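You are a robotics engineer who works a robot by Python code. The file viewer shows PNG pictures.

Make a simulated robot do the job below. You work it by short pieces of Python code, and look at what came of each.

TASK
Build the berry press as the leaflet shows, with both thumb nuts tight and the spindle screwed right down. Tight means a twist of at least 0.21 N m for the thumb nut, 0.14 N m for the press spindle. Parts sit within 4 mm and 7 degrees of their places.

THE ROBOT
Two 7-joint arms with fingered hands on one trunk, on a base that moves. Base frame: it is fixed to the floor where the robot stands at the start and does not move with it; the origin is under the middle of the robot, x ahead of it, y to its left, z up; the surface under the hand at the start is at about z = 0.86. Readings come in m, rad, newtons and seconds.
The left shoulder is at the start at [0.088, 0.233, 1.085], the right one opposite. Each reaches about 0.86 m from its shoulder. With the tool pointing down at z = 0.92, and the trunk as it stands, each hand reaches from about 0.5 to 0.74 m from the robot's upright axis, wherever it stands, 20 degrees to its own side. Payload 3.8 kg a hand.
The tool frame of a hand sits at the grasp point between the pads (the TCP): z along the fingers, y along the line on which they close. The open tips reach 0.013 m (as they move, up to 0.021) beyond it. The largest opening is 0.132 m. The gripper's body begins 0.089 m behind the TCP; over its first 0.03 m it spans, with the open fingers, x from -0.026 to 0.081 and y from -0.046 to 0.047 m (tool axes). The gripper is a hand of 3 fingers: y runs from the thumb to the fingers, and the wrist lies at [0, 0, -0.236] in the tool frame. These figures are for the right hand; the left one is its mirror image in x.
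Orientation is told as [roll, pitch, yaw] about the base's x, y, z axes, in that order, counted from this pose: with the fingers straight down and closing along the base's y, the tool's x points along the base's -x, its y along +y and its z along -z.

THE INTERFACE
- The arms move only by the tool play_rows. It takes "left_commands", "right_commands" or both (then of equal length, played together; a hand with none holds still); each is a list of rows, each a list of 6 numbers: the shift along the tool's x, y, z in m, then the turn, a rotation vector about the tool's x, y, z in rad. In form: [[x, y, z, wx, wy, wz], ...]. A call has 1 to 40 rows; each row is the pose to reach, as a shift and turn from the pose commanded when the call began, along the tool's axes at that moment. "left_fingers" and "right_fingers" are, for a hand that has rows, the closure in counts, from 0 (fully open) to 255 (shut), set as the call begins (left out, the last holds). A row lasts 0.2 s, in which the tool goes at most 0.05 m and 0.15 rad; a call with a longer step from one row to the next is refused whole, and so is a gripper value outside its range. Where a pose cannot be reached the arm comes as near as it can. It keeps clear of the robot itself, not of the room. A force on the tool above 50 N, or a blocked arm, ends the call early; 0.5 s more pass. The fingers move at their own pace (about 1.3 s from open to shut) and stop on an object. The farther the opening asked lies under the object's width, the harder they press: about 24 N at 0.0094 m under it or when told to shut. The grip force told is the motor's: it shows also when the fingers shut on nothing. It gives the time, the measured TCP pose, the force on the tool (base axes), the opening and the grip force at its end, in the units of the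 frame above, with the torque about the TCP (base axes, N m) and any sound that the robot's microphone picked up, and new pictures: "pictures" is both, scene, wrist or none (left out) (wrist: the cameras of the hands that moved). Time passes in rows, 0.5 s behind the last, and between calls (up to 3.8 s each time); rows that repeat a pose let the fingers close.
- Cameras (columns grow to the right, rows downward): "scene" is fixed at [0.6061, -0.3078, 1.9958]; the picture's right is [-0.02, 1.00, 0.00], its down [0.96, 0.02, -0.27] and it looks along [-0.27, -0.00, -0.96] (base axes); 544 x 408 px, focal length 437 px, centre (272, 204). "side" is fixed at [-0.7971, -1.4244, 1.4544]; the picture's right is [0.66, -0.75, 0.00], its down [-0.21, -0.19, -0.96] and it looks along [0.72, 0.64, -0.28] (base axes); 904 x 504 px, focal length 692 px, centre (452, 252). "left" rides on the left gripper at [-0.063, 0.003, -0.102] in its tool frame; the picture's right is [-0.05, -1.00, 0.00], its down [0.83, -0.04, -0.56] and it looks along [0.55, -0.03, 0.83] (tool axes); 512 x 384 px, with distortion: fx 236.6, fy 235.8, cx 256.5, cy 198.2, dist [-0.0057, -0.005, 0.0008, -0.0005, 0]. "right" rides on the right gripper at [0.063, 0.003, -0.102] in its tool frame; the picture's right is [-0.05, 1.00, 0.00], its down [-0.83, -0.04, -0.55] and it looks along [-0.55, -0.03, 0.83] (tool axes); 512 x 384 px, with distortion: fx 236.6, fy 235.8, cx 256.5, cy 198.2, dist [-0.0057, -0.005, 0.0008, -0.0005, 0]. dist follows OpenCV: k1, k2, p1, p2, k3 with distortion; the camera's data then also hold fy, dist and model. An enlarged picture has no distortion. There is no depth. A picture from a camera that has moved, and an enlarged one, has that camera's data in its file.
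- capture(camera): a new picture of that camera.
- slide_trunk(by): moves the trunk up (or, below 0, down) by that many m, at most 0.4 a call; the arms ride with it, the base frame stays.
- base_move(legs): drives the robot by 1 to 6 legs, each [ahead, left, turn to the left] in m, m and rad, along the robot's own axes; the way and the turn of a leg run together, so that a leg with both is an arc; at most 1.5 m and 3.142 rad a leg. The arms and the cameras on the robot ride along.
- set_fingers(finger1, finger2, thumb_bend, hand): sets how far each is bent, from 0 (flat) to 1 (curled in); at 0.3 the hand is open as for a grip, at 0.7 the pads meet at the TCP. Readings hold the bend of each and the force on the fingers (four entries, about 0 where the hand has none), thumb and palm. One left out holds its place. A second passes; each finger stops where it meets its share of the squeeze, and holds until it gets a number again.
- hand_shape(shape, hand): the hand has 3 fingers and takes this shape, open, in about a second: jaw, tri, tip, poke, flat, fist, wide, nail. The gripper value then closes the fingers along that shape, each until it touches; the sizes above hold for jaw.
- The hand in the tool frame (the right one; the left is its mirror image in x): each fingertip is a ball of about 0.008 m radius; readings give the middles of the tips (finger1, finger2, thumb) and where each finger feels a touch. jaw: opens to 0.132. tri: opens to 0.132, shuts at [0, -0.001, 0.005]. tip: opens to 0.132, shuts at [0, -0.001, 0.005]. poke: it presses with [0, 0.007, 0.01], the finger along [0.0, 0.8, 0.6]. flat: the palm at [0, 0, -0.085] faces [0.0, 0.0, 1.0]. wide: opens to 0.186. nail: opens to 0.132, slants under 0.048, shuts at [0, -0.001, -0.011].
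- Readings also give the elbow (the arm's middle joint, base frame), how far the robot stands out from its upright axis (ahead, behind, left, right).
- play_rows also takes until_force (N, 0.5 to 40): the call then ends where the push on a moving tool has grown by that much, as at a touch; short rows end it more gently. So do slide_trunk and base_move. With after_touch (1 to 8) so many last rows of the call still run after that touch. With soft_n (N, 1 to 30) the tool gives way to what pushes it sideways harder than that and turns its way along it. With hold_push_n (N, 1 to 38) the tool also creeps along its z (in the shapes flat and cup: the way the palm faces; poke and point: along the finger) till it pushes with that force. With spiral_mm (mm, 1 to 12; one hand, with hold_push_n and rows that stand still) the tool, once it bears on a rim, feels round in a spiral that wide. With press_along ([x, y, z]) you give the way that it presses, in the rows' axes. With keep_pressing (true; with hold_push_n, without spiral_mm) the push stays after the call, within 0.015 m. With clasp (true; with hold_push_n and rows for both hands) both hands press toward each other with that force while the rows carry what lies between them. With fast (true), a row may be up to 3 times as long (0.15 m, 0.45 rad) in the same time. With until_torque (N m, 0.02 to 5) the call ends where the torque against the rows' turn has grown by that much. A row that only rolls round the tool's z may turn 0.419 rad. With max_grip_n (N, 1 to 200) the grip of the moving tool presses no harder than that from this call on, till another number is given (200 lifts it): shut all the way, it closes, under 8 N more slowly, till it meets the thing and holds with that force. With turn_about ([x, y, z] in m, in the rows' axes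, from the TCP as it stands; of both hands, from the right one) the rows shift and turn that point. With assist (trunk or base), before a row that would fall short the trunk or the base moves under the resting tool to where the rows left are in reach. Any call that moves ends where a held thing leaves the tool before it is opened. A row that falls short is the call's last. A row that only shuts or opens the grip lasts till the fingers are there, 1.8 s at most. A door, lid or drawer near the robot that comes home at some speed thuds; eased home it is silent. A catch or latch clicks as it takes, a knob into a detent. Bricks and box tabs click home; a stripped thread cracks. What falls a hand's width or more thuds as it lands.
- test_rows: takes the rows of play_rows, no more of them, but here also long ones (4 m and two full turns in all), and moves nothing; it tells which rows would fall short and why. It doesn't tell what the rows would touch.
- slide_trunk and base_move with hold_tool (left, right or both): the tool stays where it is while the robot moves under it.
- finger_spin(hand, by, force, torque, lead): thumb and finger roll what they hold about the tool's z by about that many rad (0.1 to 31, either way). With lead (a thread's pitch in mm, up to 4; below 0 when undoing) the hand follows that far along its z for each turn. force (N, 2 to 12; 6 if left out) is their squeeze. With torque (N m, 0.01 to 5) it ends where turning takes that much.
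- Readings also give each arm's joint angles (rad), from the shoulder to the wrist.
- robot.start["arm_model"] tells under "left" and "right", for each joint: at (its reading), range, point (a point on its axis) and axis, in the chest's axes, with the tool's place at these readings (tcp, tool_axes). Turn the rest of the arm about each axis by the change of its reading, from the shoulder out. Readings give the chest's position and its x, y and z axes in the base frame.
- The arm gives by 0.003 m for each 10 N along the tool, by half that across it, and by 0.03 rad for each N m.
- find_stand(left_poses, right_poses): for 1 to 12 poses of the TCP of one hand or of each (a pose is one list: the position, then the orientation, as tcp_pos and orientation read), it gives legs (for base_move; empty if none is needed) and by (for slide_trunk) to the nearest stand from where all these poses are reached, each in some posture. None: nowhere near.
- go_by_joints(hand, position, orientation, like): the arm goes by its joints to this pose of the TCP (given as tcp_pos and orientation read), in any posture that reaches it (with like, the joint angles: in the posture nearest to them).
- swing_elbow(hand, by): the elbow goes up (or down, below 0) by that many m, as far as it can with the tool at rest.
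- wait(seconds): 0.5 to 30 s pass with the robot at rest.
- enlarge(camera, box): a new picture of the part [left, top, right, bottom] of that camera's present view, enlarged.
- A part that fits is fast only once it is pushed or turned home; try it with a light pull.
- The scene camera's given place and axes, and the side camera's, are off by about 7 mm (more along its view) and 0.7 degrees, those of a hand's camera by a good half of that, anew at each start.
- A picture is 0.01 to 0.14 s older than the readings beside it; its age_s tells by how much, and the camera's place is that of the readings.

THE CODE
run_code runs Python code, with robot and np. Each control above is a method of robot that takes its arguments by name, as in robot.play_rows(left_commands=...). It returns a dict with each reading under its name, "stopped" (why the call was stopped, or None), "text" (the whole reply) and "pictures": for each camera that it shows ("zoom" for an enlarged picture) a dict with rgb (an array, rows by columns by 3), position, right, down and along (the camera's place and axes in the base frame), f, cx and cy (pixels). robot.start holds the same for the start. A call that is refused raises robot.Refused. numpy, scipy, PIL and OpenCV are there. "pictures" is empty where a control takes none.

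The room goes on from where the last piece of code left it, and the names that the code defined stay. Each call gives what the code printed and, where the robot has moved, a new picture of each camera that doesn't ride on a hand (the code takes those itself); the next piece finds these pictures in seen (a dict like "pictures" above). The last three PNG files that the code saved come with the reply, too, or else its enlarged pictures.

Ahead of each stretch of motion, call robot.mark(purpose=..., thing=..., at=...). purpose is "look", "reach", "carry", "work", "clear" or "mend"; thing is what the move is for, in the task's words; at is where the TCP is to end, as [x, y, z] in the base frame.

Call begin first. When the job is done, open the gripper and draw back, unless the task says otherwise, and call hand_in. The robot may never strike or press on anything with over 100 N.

Request:
begin()

```text
The code runs in /workdir/runs/start0.
time: 0.0
left_tcp_pos: [0.4331, -0.072, 0.9882]
left_orientation: [0.001, 0.001, 0.0]
left_force: [-0.5, -0.3, -0.2]
left_ft_torque: [0.01, 0.04, 0.03]
left_finger_gap: 0.132
left_gripper_force: 0.0
left_shape: jaw
left_bend: [0.3, 0.3, 0.3]
left_finger forces: [0.1, 0.1, 0.0, 0.0, 0.0, 0.0]
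left_fingertips: [[-0.0122, 0.074, 0.0048], [0.0121, 0.074, 0.0052], [-0.0004, -0.0748, 0.0038]]
left_joint angles: [2.194, 0.517, -1.107, 1.564, -1.381, 1.796, -0.002]
left_elbow: [0.4043, 0.2157, 1.1519]
right_tcp_pos: [0.2764, -0.3411, 1.198]
right_orientation: [0.0, -0.004, 0.001]
right_force: [-0.2, -0.6, -0.2]
right_ft_torque: [0.03, -0.01, 0.03]
right_finger_gap: 0.1317
right_gripper_force: 0.2
right_shape: jaw
right_bend: [0.3, 0.3, 0.3]
right_finger forces: [0.0, 0.0, 0.0, 0.0, 0.1, 0.0]
right_fingertips: [[0.0126, 0.0742, 0.0048], [-0.0119, 0.0742, 0.0048], [-0.0005, -0.0753, 0.004]]
right_joint angles: [1.026, 2.372, 0.166, 1.81, -0.597, 2.007, 2.18]
right_elbow: [0.0538, -0.4721, 1.2842]
trunk travel left (down, up): [-0.375, 0.107]
robot x, y, heading: [-0.0013, 0.0007, 0.004]
stands out: [0.521, 0.28, 0.304, 0.556]
chest position: [0.0406, -0.0003, 1.0742]
chest axes: [[0.8929, 0.0, -0.4503], [0.0, 1.0, 0.0], [0.4503, 0.0, 0.8929]]
at 0 s; pictures: scene, side
```

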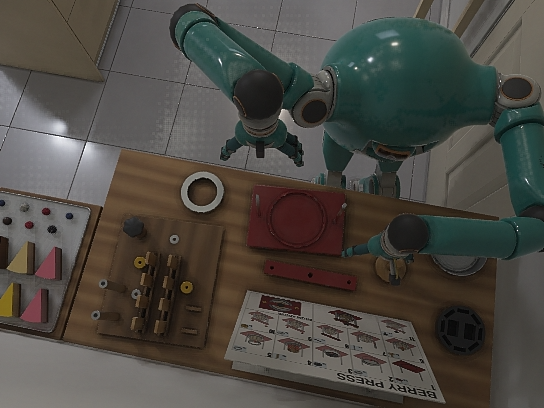

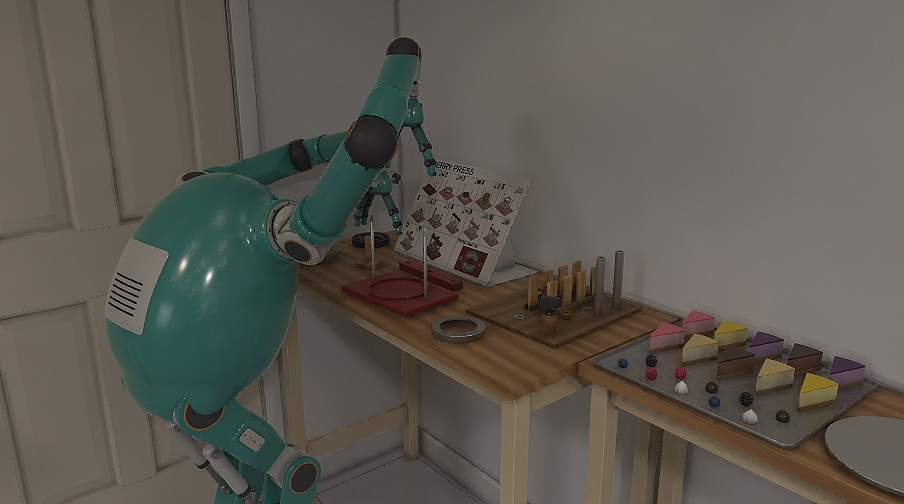

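```python
from PIL import Image
import numpy as np
def save(p,name,rot=0,scale=1):
    im=Image.fromarray(np.asarray(p['rgb']).astype(np.uint8))
    if rot: im=im.rotate(rot,expand=True)
    if scale!=1: im=im.resize((int(im.width*scale),int(im.height*scale)),Image.LANCZOS)
    im.save(name); return im.size
print(robot.start.keys())
print(robot.start['arm_model'])
r=robot.enlarge(camera='scene',box=[215,280,455,408]); print(r['text']); z=r['pictures']['zoom']; print({k:v for k,v in z.items() if k!='rgb'}); print(save(z,'a.png',180))
r=robot.enlarge(camera='side',box=[385,150,545,295]); z=r['pictures']['zoom']; print(save(z,'b.png'))
r=robot.enlarge(camera='scene',box=[80,160,260,360]); z=r['pictures']['zoom']; print(save(z,'c.png'))
```

```text
dict_keys(['stopped', 'text', 'time', 'left_tcp_pos', 'left_orientation', 'left_force', 'left_ft_torque', 'left_finger_gap', 'left_gripper_force', 'left_shape', 'left_bend', 'left_finger forces', 'left_fingertips', 'left_joint angles', 'left_elbow', 'right_tcp_pos', 'right_orientation', 'right_force', 'right_ft_torque', 'right_finger_gap', 'right_gripper_force', 'right_shape', 'right_bend', 'right_finger forces', 'right_fingertips', 'right_joint angles', 'right_elbow', 'trunk travel left (down, up)', 'robot x, y, heading', 'stands out', 'chest position', 'chest axes', 'pictures', 'arm_model'])
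{'left': {'at': [2.19336, 0.51609, -1.10671, 1.56416, -1.38143, 1.79629, -0.00087], 'range': [[-1.15192, 2.96706], [-0.40143, 2.56563], [-2.56563, 2.56563], [0.03491, 2.51327], [-2.86234, 2.86234], [-2.00713, 2.00713], [-3.00197, 3.00197]], 'point': [[0.02, 0.1739, 0.0], [0.0366, 0.2334, 0.0308], [0.1133, 0.2369, 0.0896], [0.2893, 0.2163, 0.2325], [0.3033, 0.1248, 0.2695], [0.283, -0.0725, 0.31], [0.3078, -0.0725, 0.2609]], 'axis': [[0.0, -0.9553, -0.2955], [-0.5831, -0.2401, 0.7761], [-0.7935, -0.0366, -0.6074], [0.5994, -0.2195, -0.7698], [0.1, 0.9747, -0.2001], [0.8928, 0.0009, 0.4504], [-0.4504, 0.0001, 0.8928]], 'slides': [False, False, False, False, False, False, False], 'tcp': [0.3895, -0.0725, 0.099], 'tool_axes': [[-0.8928, 0.0, -0.4504], [0.0, 1.0, -0.0001], [0.4504, -0.0001, -0.8928]]}, 'right': {'at': [1.02573, 2.37173, 0.16616, 1.80991, -0.59655, 2.00643, 2.17957], 'range': [[-1.15192, 2.96706], [-0.40143, 2.56563], [-2.56563, 2.56563], [0.03491, 2.51327], [-2.86234, 2.86234], [-2.00713, 2.00713], [-3.00197, 3.00197]], 'point': [[0.02, -0.1739, 0.0], [0.0374, -0.24, 0.0094], [-0.0023, -0.3139, 0.0575], [-0.0835, -0.4762, 0.1949], [-0.0475, -0.4463, 0.283], [0.0483, -0.3414, 0.4271], [0.0731, -0.3414, 0.378]], 'axis': [[0.0, -0.9553, 0.2955], [-0.5185, -0.2527, -0.8169], [-0.4107, -0.7644, 0.4971], [-0.8254, 0.5433, 0.1533], [0.4735, 0.5185, 0.712], [-0.5102, 0.8204, -0.2581], [0.4511, -0.0002, -0.8925]], 'slides': [False, False, False, False, False, False, False], 'tcp': [0.1549, -0.3415, 0.2161], 'tool_axes': [[-0.8925, 0.0002, -0.4511], [0.0003, 1.0, -0.0001], [0.4511, -0.0002, -0.8925]]}}
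2.27 times; it has an f, cx and cy of its own
{'position': array([ 0.6061, -0.3078,  1.9958]), 'right': array([-0.0176,  0.9998,  0.    ]), 'down': array([ 0.9637,  0.017 , -0.2665]), 'along': array([-0.2664, -0.0047, -0.9638]), 'f': 989.6, 'cx': 129.2, 'cy': -54.4, 'age_s': 0.113}
(544, 408)
(904, 504)
(544, 408)
at 0 s; pictures: a.png, b.png, c.png
```

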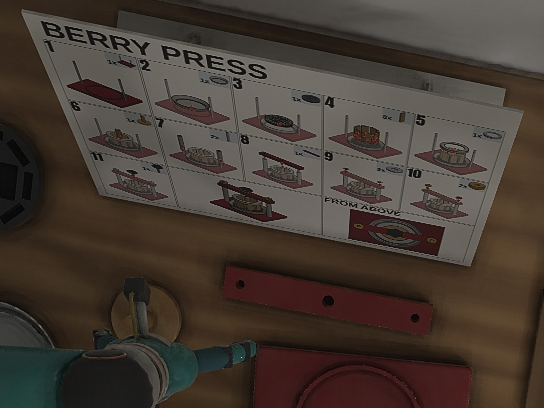

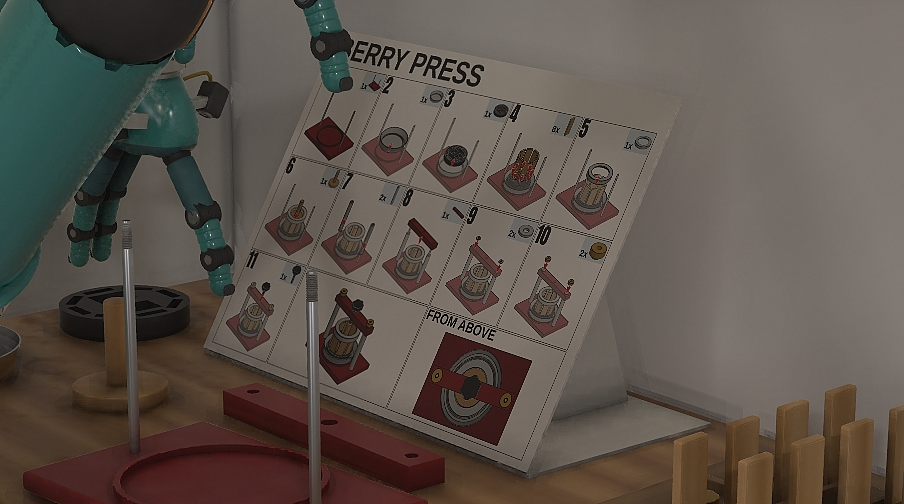

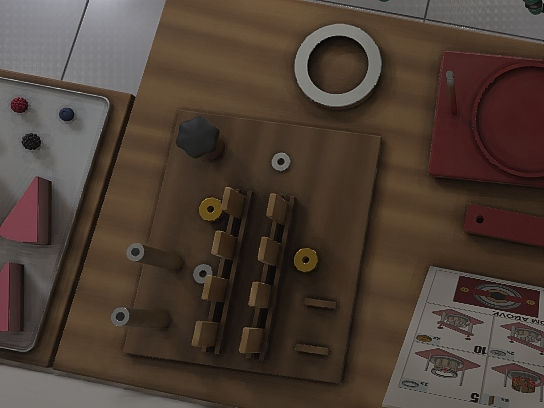

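```python
def zoom(cam,box,name=None,rot=0,scale=1):
    r=robot.enlarge(camera=cam,box=box); z=r['pictures']['zoom']
    if name: save(z,name,rot,scale)
    return z
zoom('side',[425,160,535,222],'a.png',0,1.5)
zoom('side',[410,195,520,257],'b.png',0,1.5)
zoom('side',[395,225,505,287],'c.png',0,1.5)
```

```text
at 0 s; pictures: a.png, b.png, c.png
```

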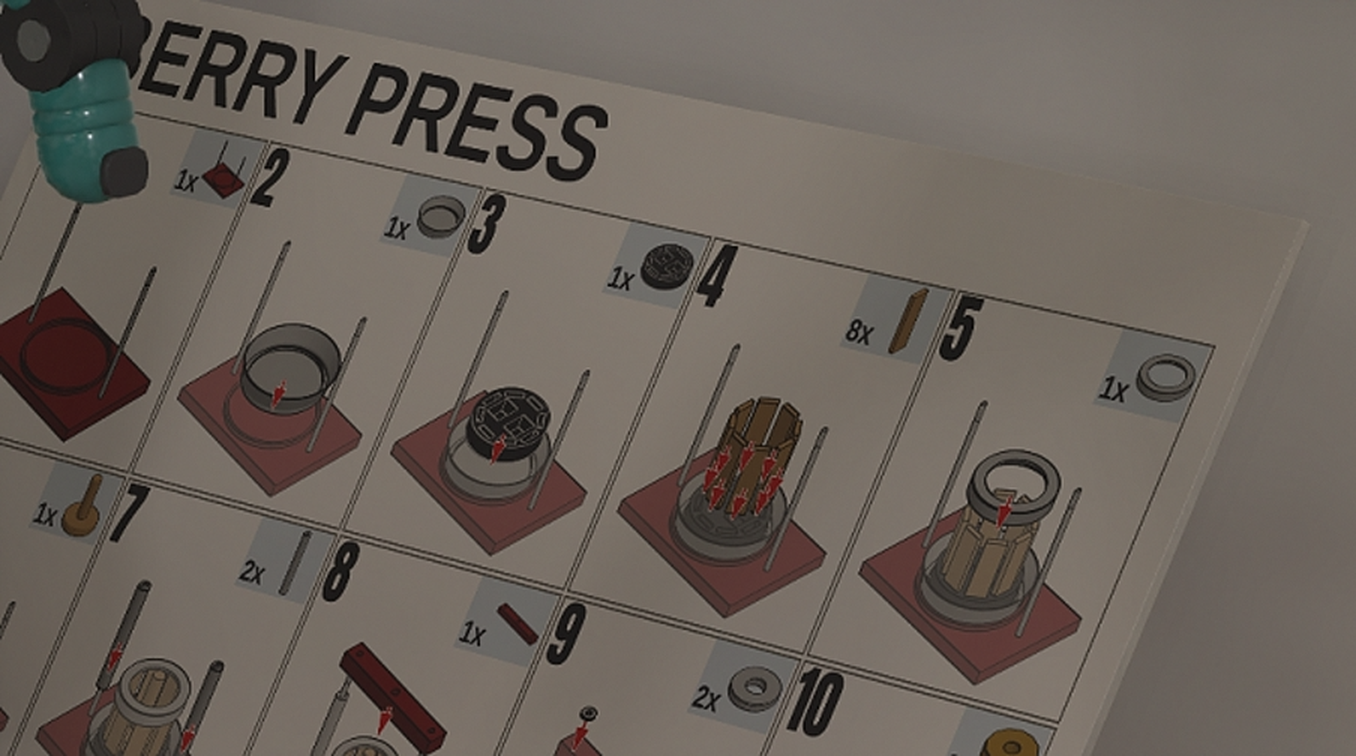

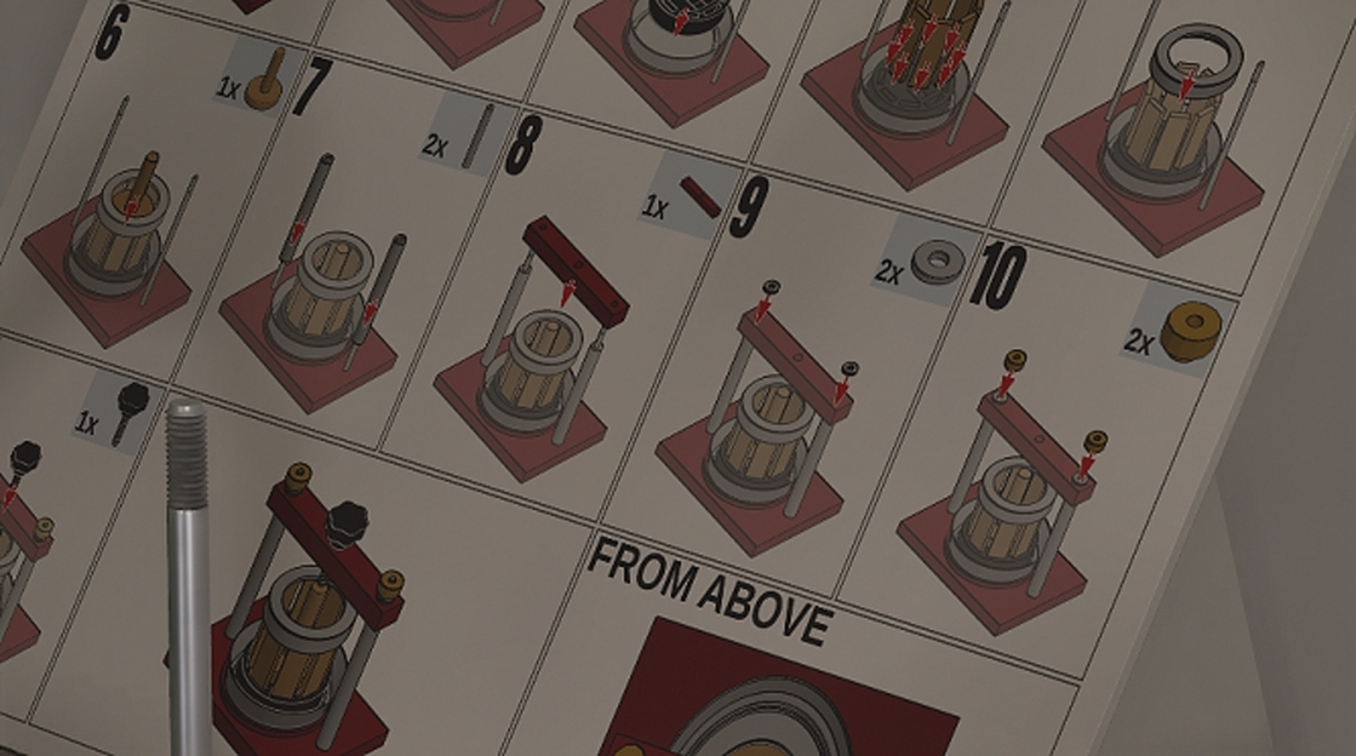

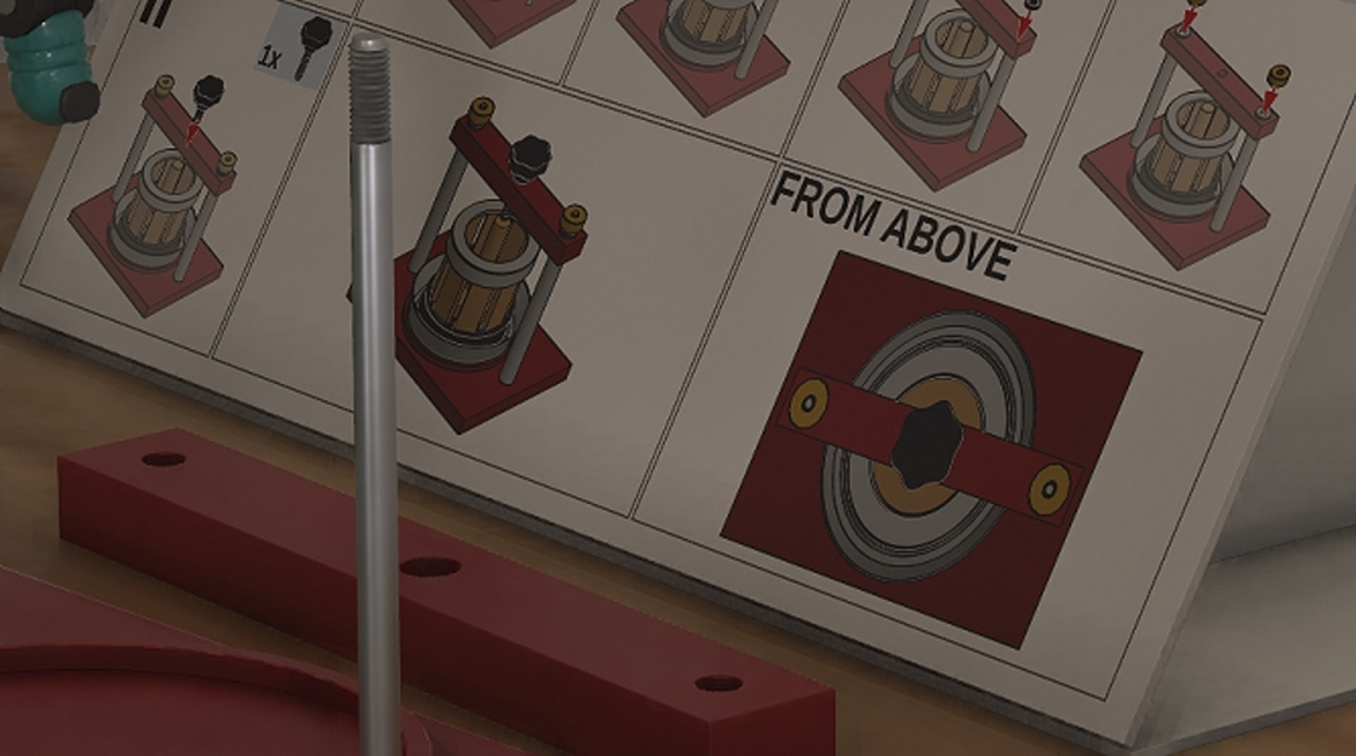

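```python
zoom('scene',[345,310,445,385],'a.png',180,2)
zoom('scene',[285,300,385,375],'b.png',180,2)
zoom('scene',[225,290,325,365],'c.png',180,2)
```

```text
at 0 s; pictures: a.png, b.png, c.png
```

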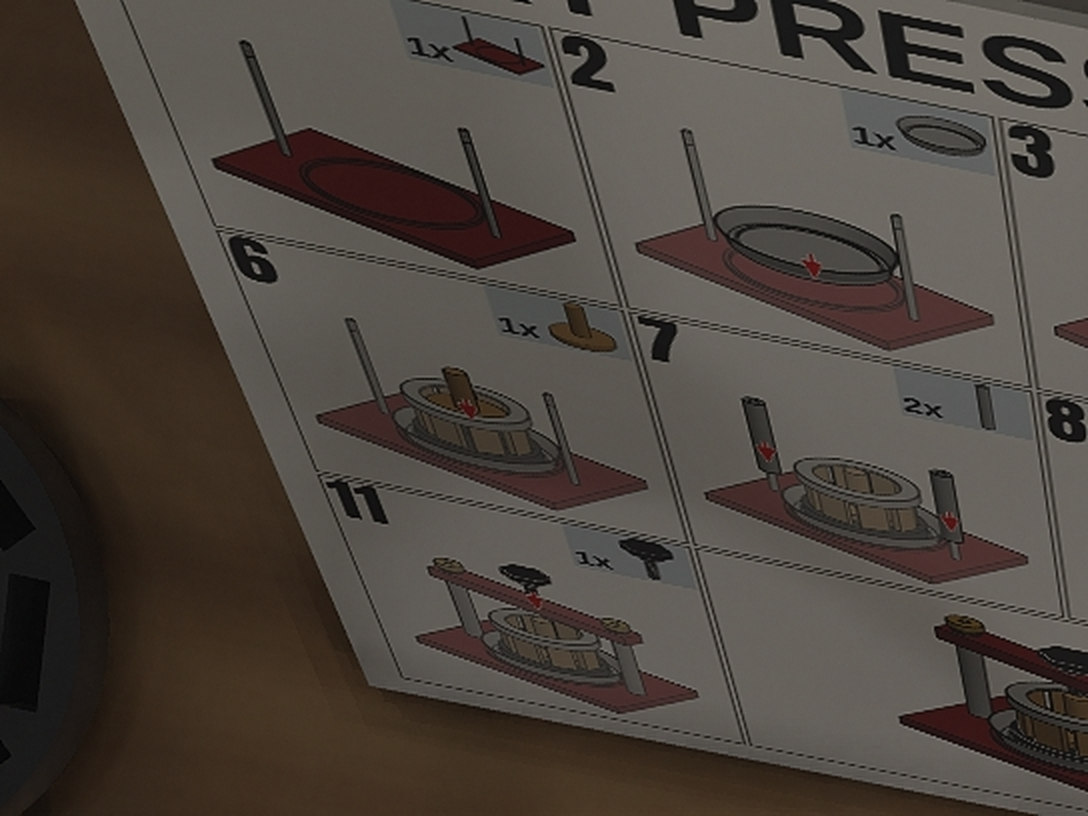

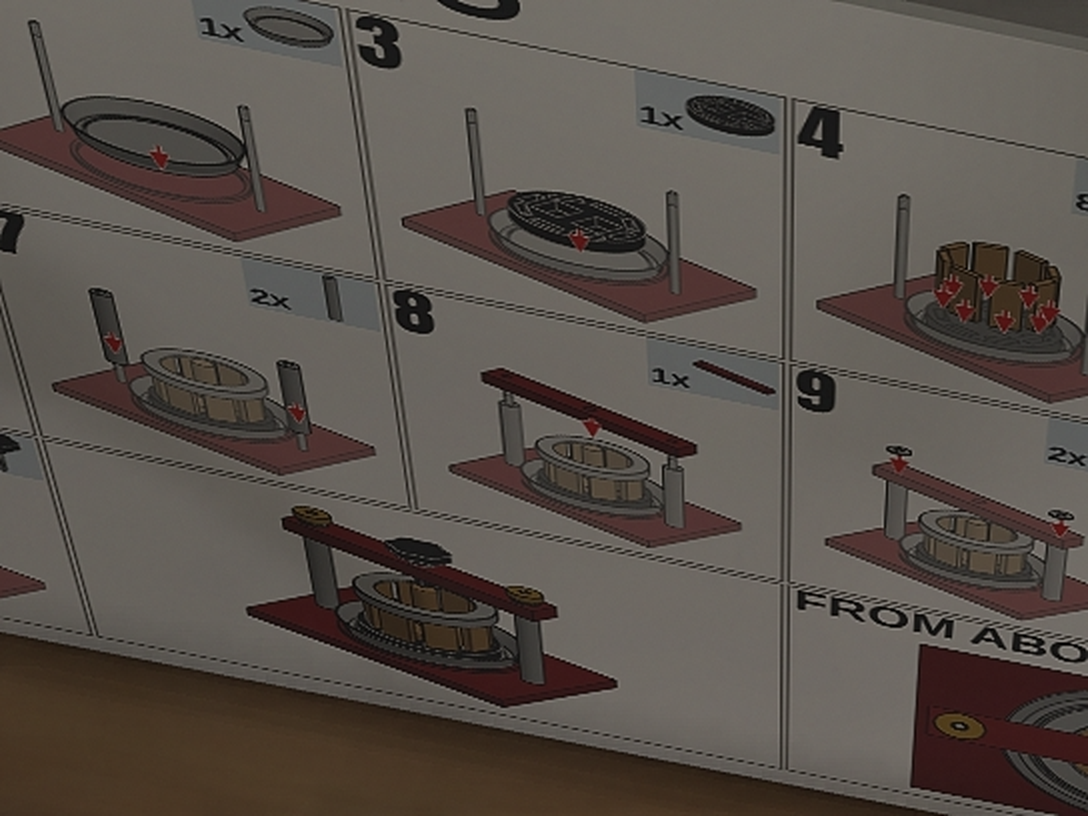

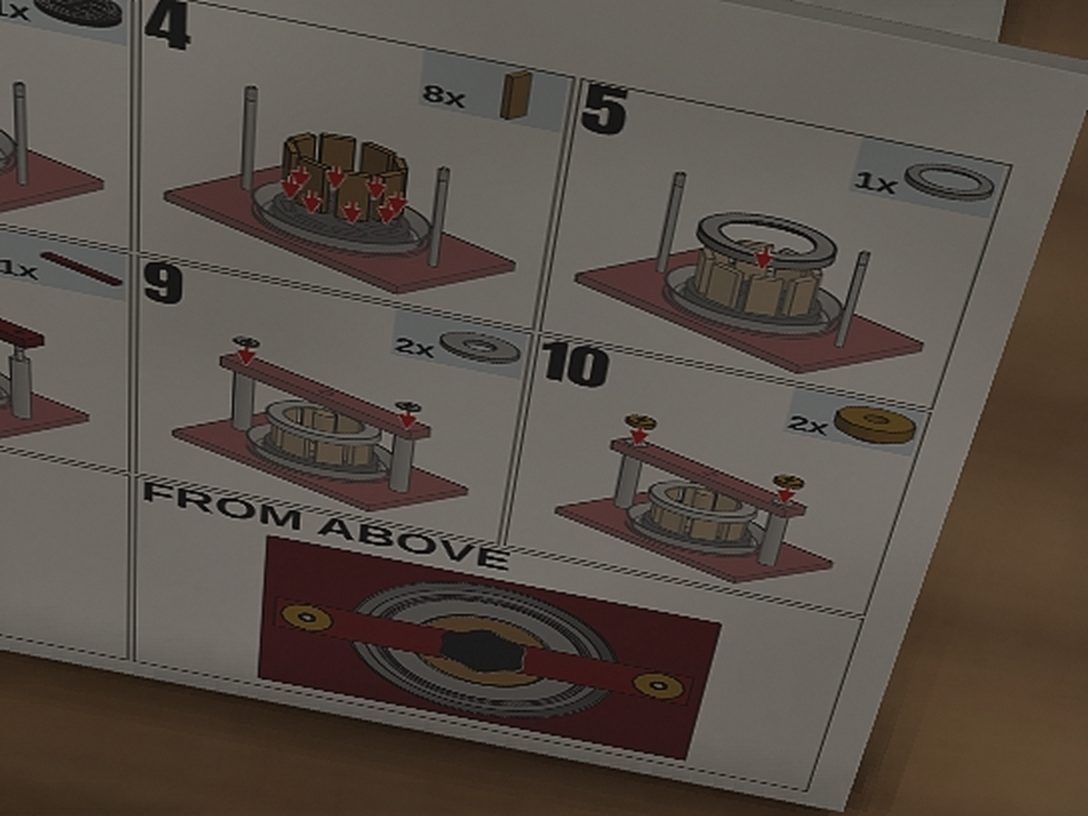

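```python
def gsave(p,name,rot=0,scale=1,gamma=0.65):
    a=np.asarray(p['rgb']).astype(float)/255
    a=(a**gamma*255).clip(0,255).astype(np.uint8)
    im=Image.fromarray(a)
    if rot: im=im.rotate(rot,expand=True)
    if scale!=1: im=im.resize((int(im.width*scale),int(im.height*scale)),Image.LANCZOS)
    im.save(name)
Z={}
def zoom(cam,box,name=None,scale=2,key=None,gamma=0.65):
    r=robot.enlarge(camera=cam,box=box); z=r['pictures']['zoom']
    z['scale']=scale
    if name: gsave(z,name,0,scale,gamma); Z[key or name[:-4]]=z
    return z
zoom('scene',[415,285,515,360],'a.png',2,'s_floor')
zoom('scene',[365,215,505,320],'b.png',2,'s_pan')
zoom('scene',[235,175,375,295],'c.png',2,'s_base')
```

```text
at 0 s; pictures: a.png, b.png, c.png
```

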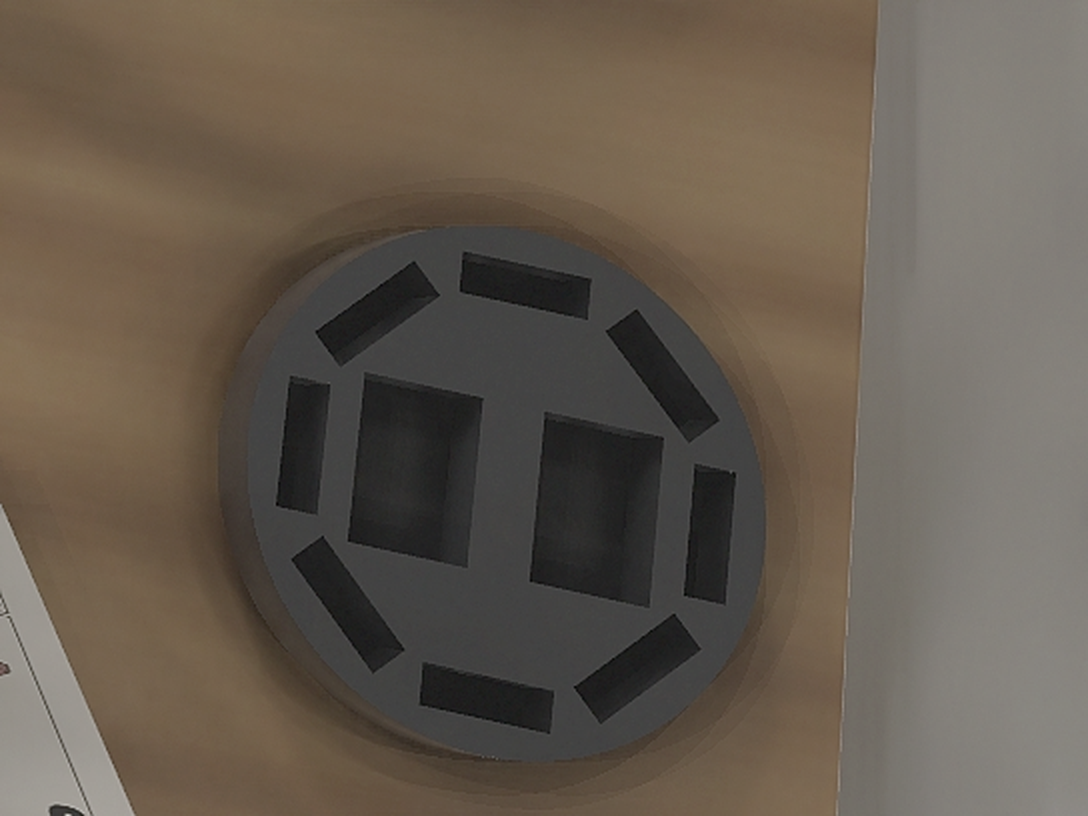

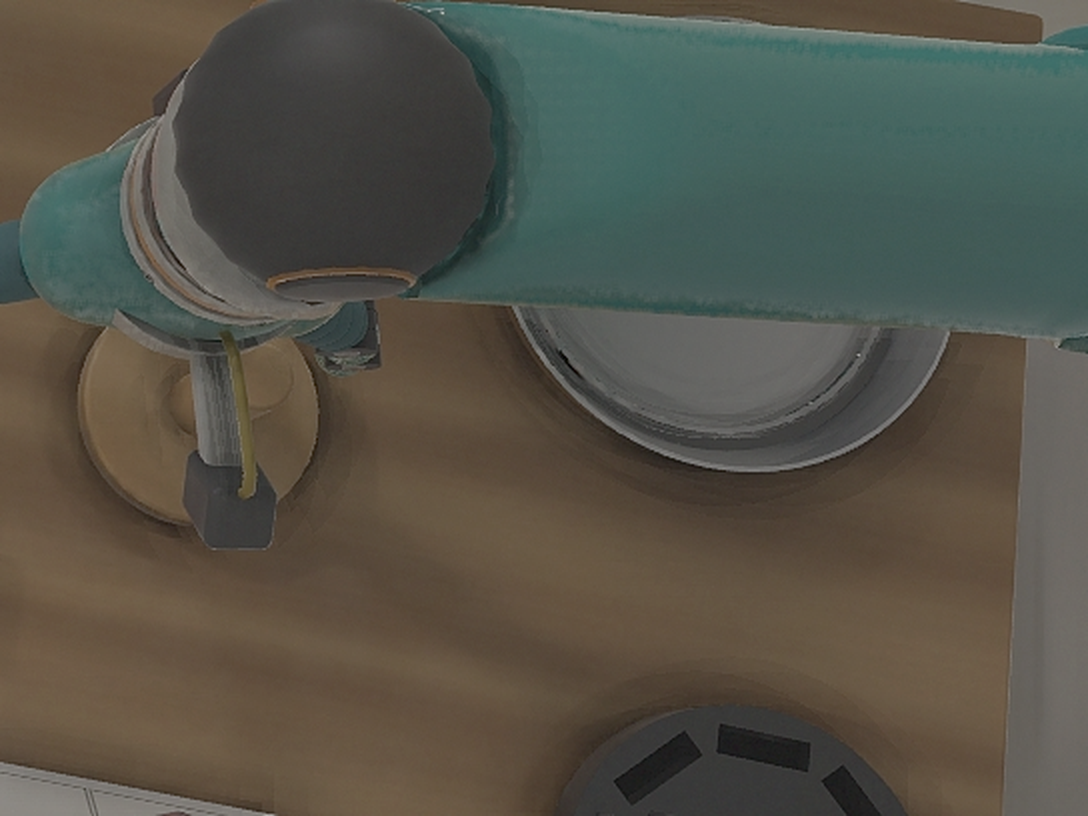

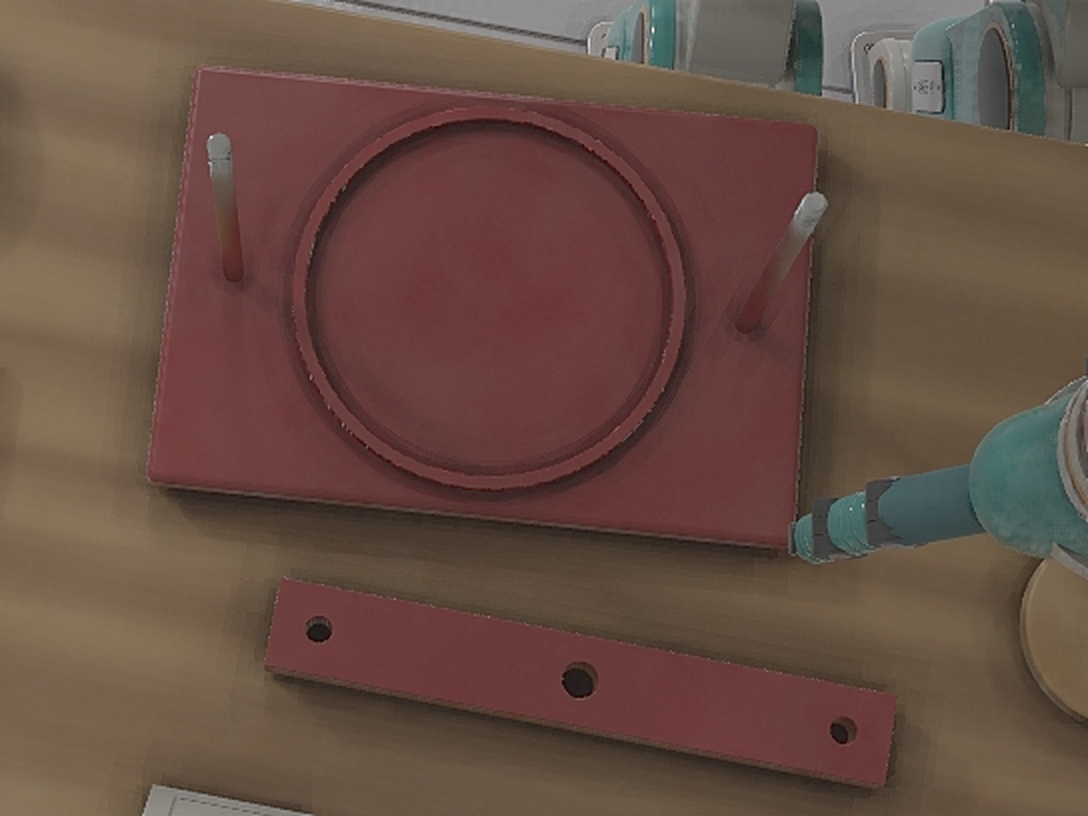

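```python
zoom('scene',[90,245,220,345],'a.png',2,'s_board')
zoom('scene',[110,165,230,255],'b.png',2,'s_ring')
zoom('side',[490,240,650,350],'c.png',1.5,'d_board')
```

```text
at 0 s; pictures: a.png, b.png, c.png
```

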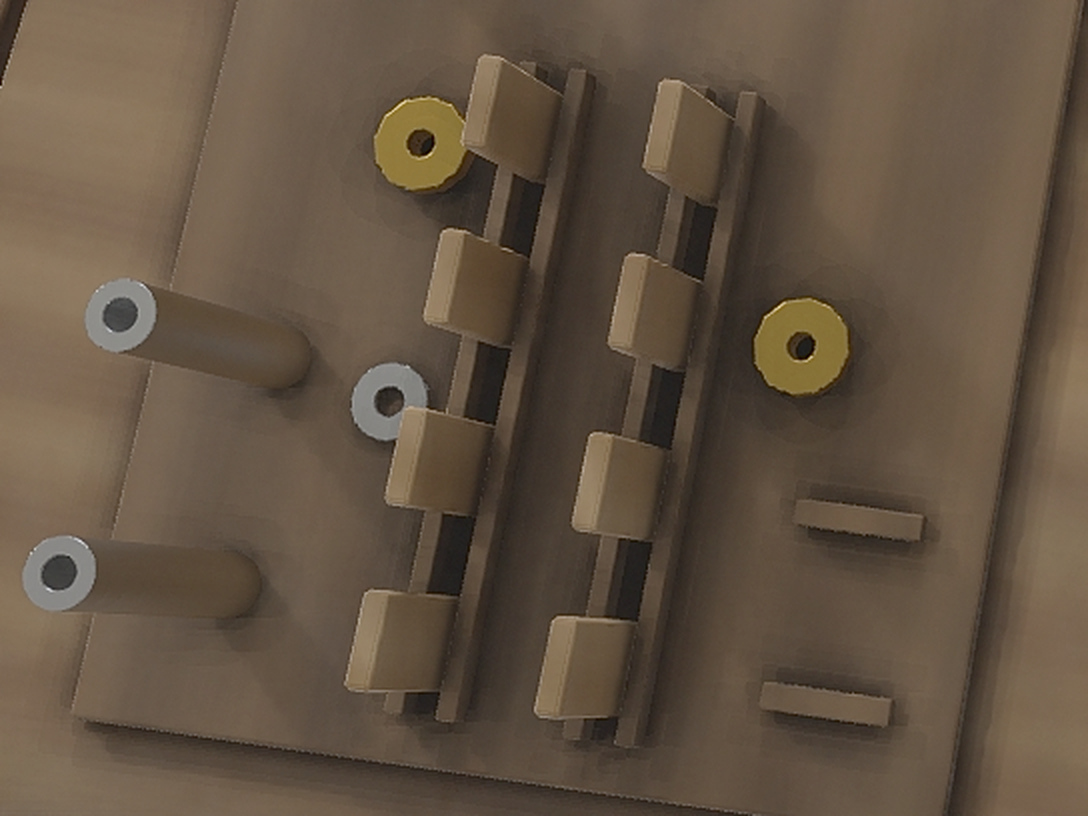

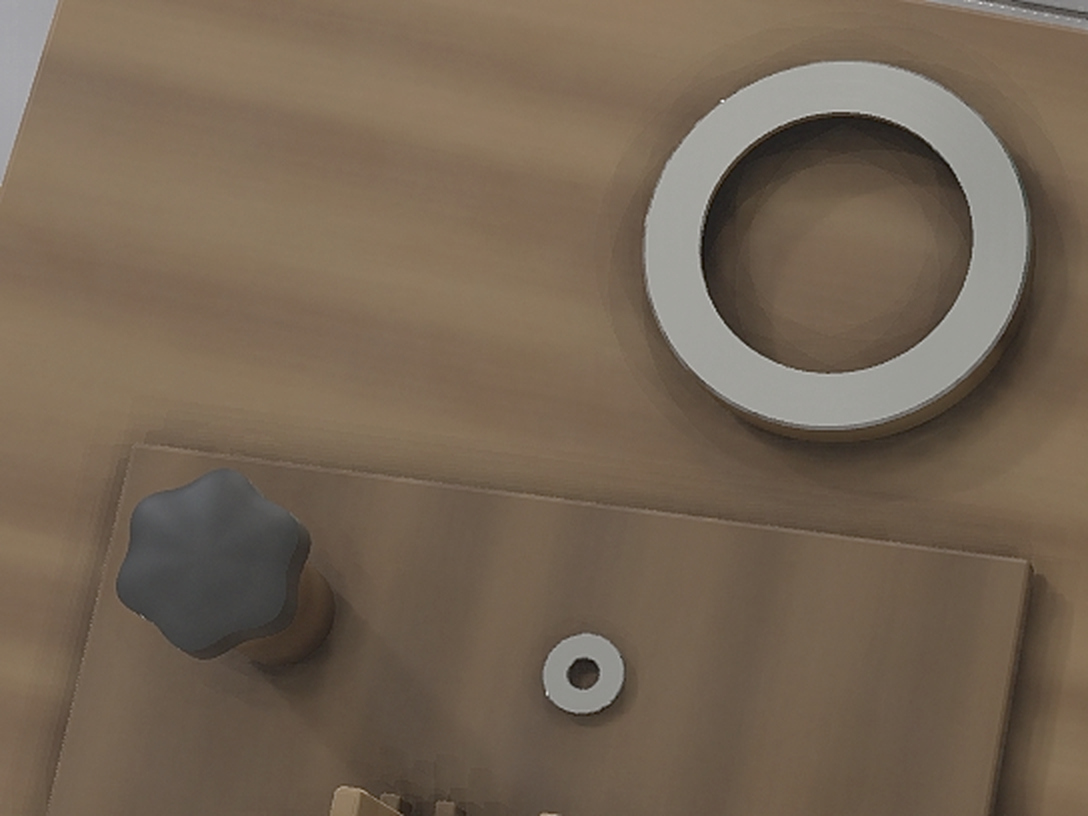

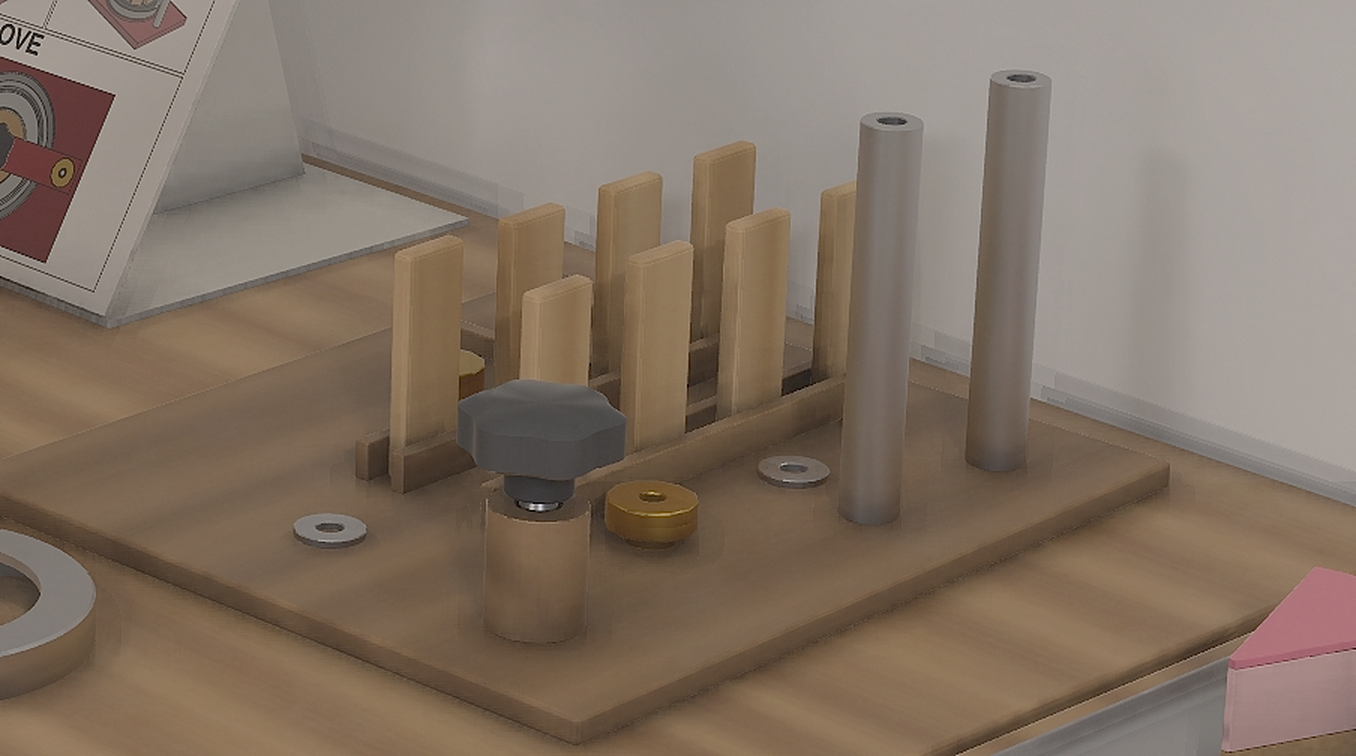

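```python
zoom('side',[290,205,440,290],'a.png',1.5,'d_pan')
zoom('side',[335,210,490,345],'b.png',1.5,'d_base')
zoom('side',[420,290,600,360],'c.png',1.5,'d_ring')
```

```text
at 0 s; pictures: a.png, b.png, c.png
```

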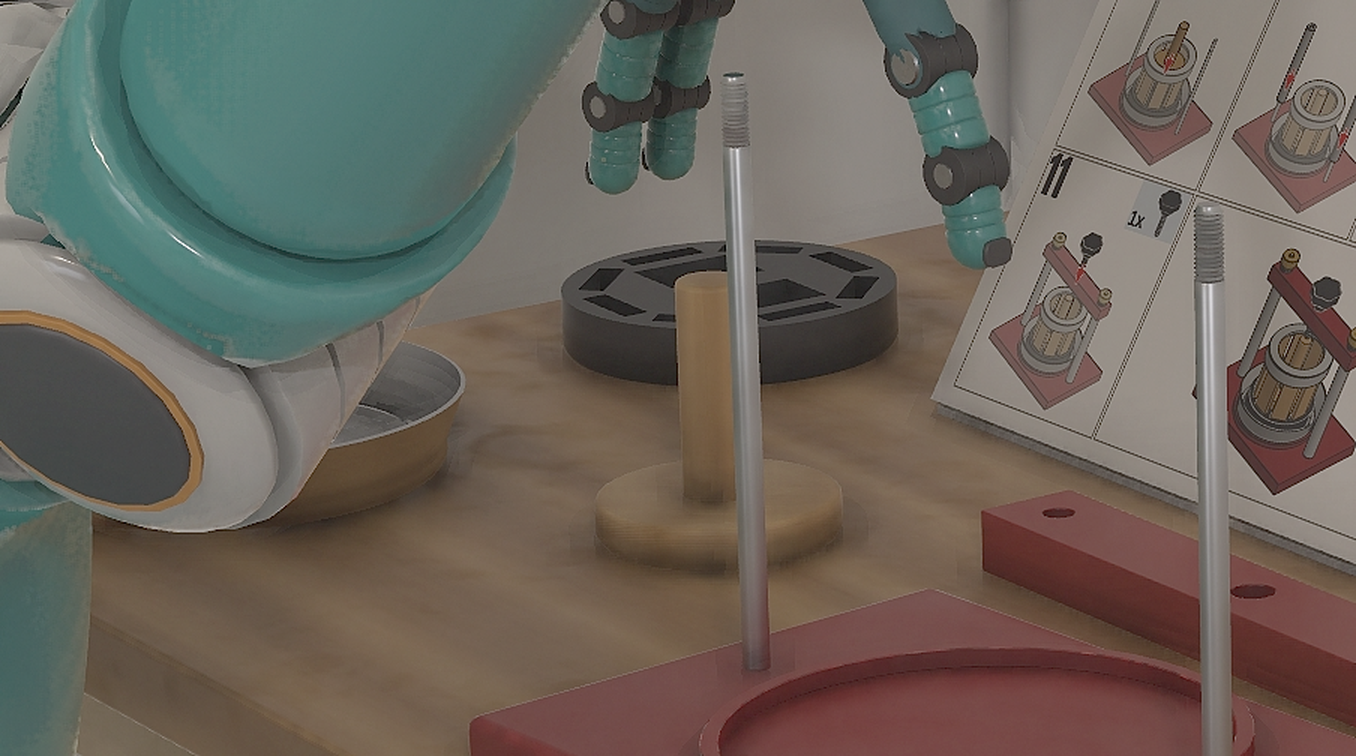

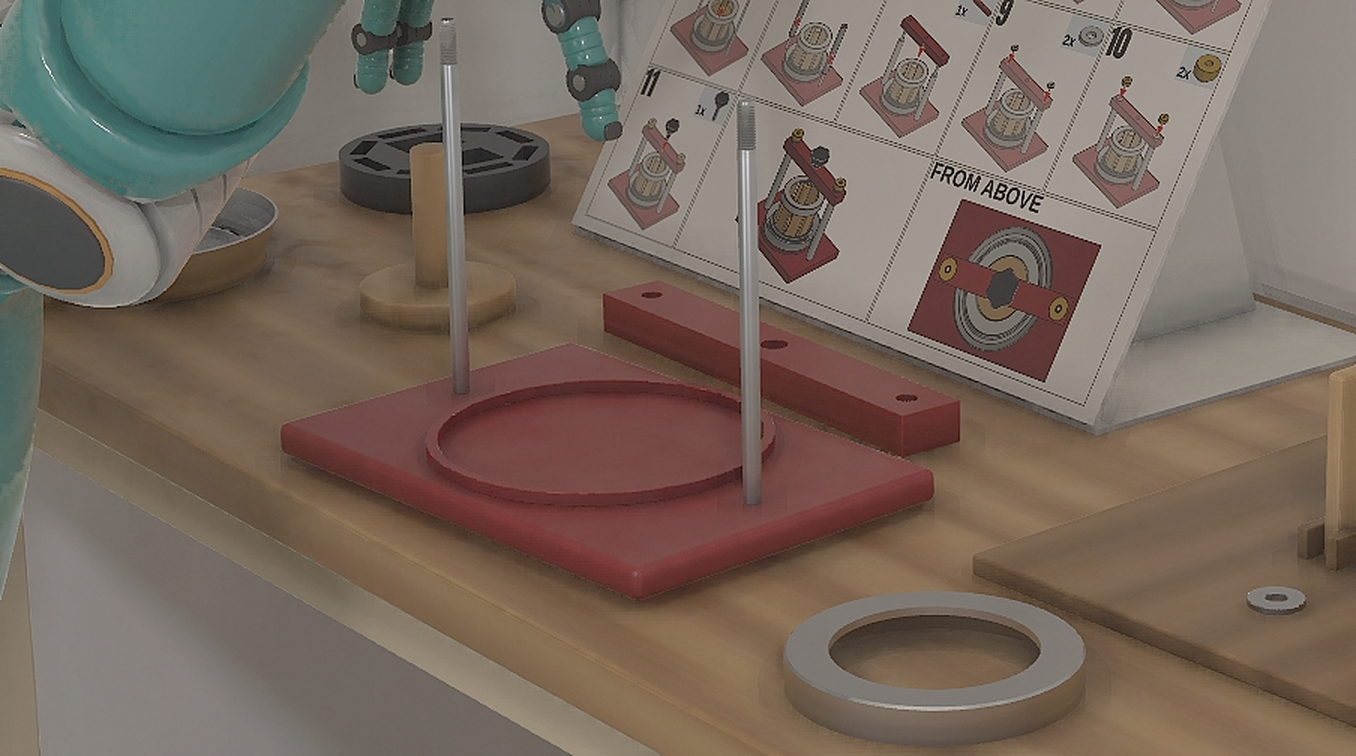

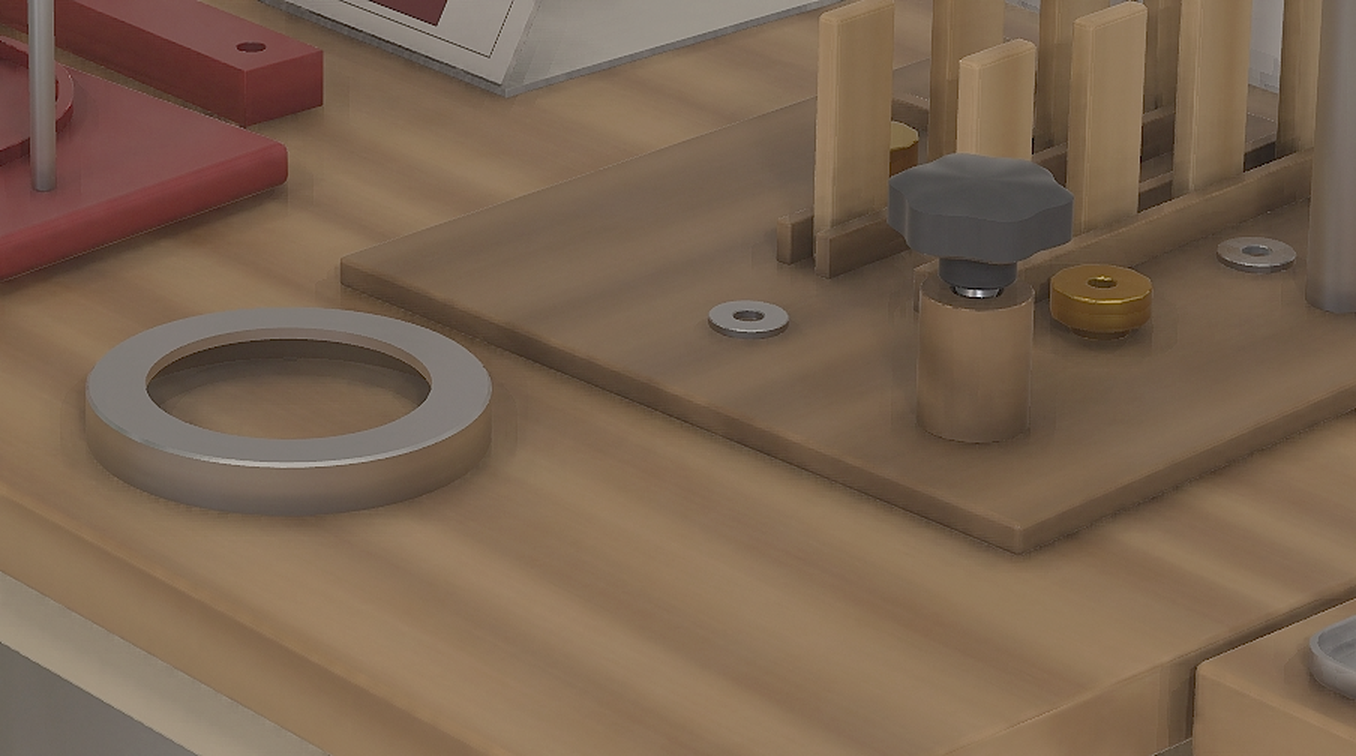

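```python
def cap(cam,name=None,key=None,scale=2,gamma=0.65):
    r=robot.capture(camera=cam); z=r['pictures'][cam]; z['scale']=scale
    if name: gsave(z,name,0,scale,gamma)
    if key: Z[key]=z
    return z
z=cap('left','a.png','l0'); print({k:v for k,v in z.items() if k!='rgb'})
z=cap('right','b.png','r0'); print({k:v for k,v in z.items() if k!='rgb'})
print(robot.start['pictures'].keys())
for c in ['scene','side']: print({k:v for k,v in robot.start['pictures'][c].items() if k!='rgb'})
```

```text
{'position': array([ 0.496 , -0.0681,  1.0903]), 'right': array([ 5.260e-02, -9.986e-01,  4.000e-04]), 'down': array([-0.8303, -0.0436,  0.5555]), 'along': array([-0.5547, -0.0295, -0.8316]), 'f': 236.6, 'cx': 256.5, 'cy': 198.2, 'fy': 235.8, 'dist': array([-0.0057, -0.005 ,  0.0008, -0.0005,  0.    ]), 'model': 'radial', 'age_s': 0.096, 'scale': 2}
{'position': array([ 0.2133, -0.3378,  1.2996]), 'right': array([5.190e-02, 9.986e-01, 8.000e-04]), 'down': array([ 0.8313, -0.0436,  0.5541]), 'along': array([ 0.5535, -0.0282, -0.8324]), 'f': 236.6, 'cx': 256.5, 'cy': 198.2, 'fy': 235.8, 'dist': array([-0.0057, -0.005 ,  0.0008, -0.0005,  0.    ]), 'model': 'radial', 'age_s': 0.091, 'scale': 2}
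dict_keys(['scene', 'right', 'left', 'side'])
{'position': array([ 0.6061, -0.3078,  1.9958]), 'right': array([-0.0176,  0.9998,  0.    ]), 'down': array([ 0.9637,  0.017 , -0.2665]), 'along': array([-0.2664, -0.0047, -0.9638]), 'f': 436.6, 'cx': 272.0, 'cy': 204.0, 'age_s': 0.113}
{'position': array([-0.7971, -1.4244,  1.4544]), 'right': array([ 0.6643, -0.7475,  0.    ]), 'down': array([-0.2127, -0.189 , -0.9587]), 'along': array([ 0.7166,  0.6368, -0.2846]), 'f': 692.4, 'cx': 452.0, 'cy': 252.0, 'age_s': 0.099}
at 0 s; pictures: a.png, b.png
```

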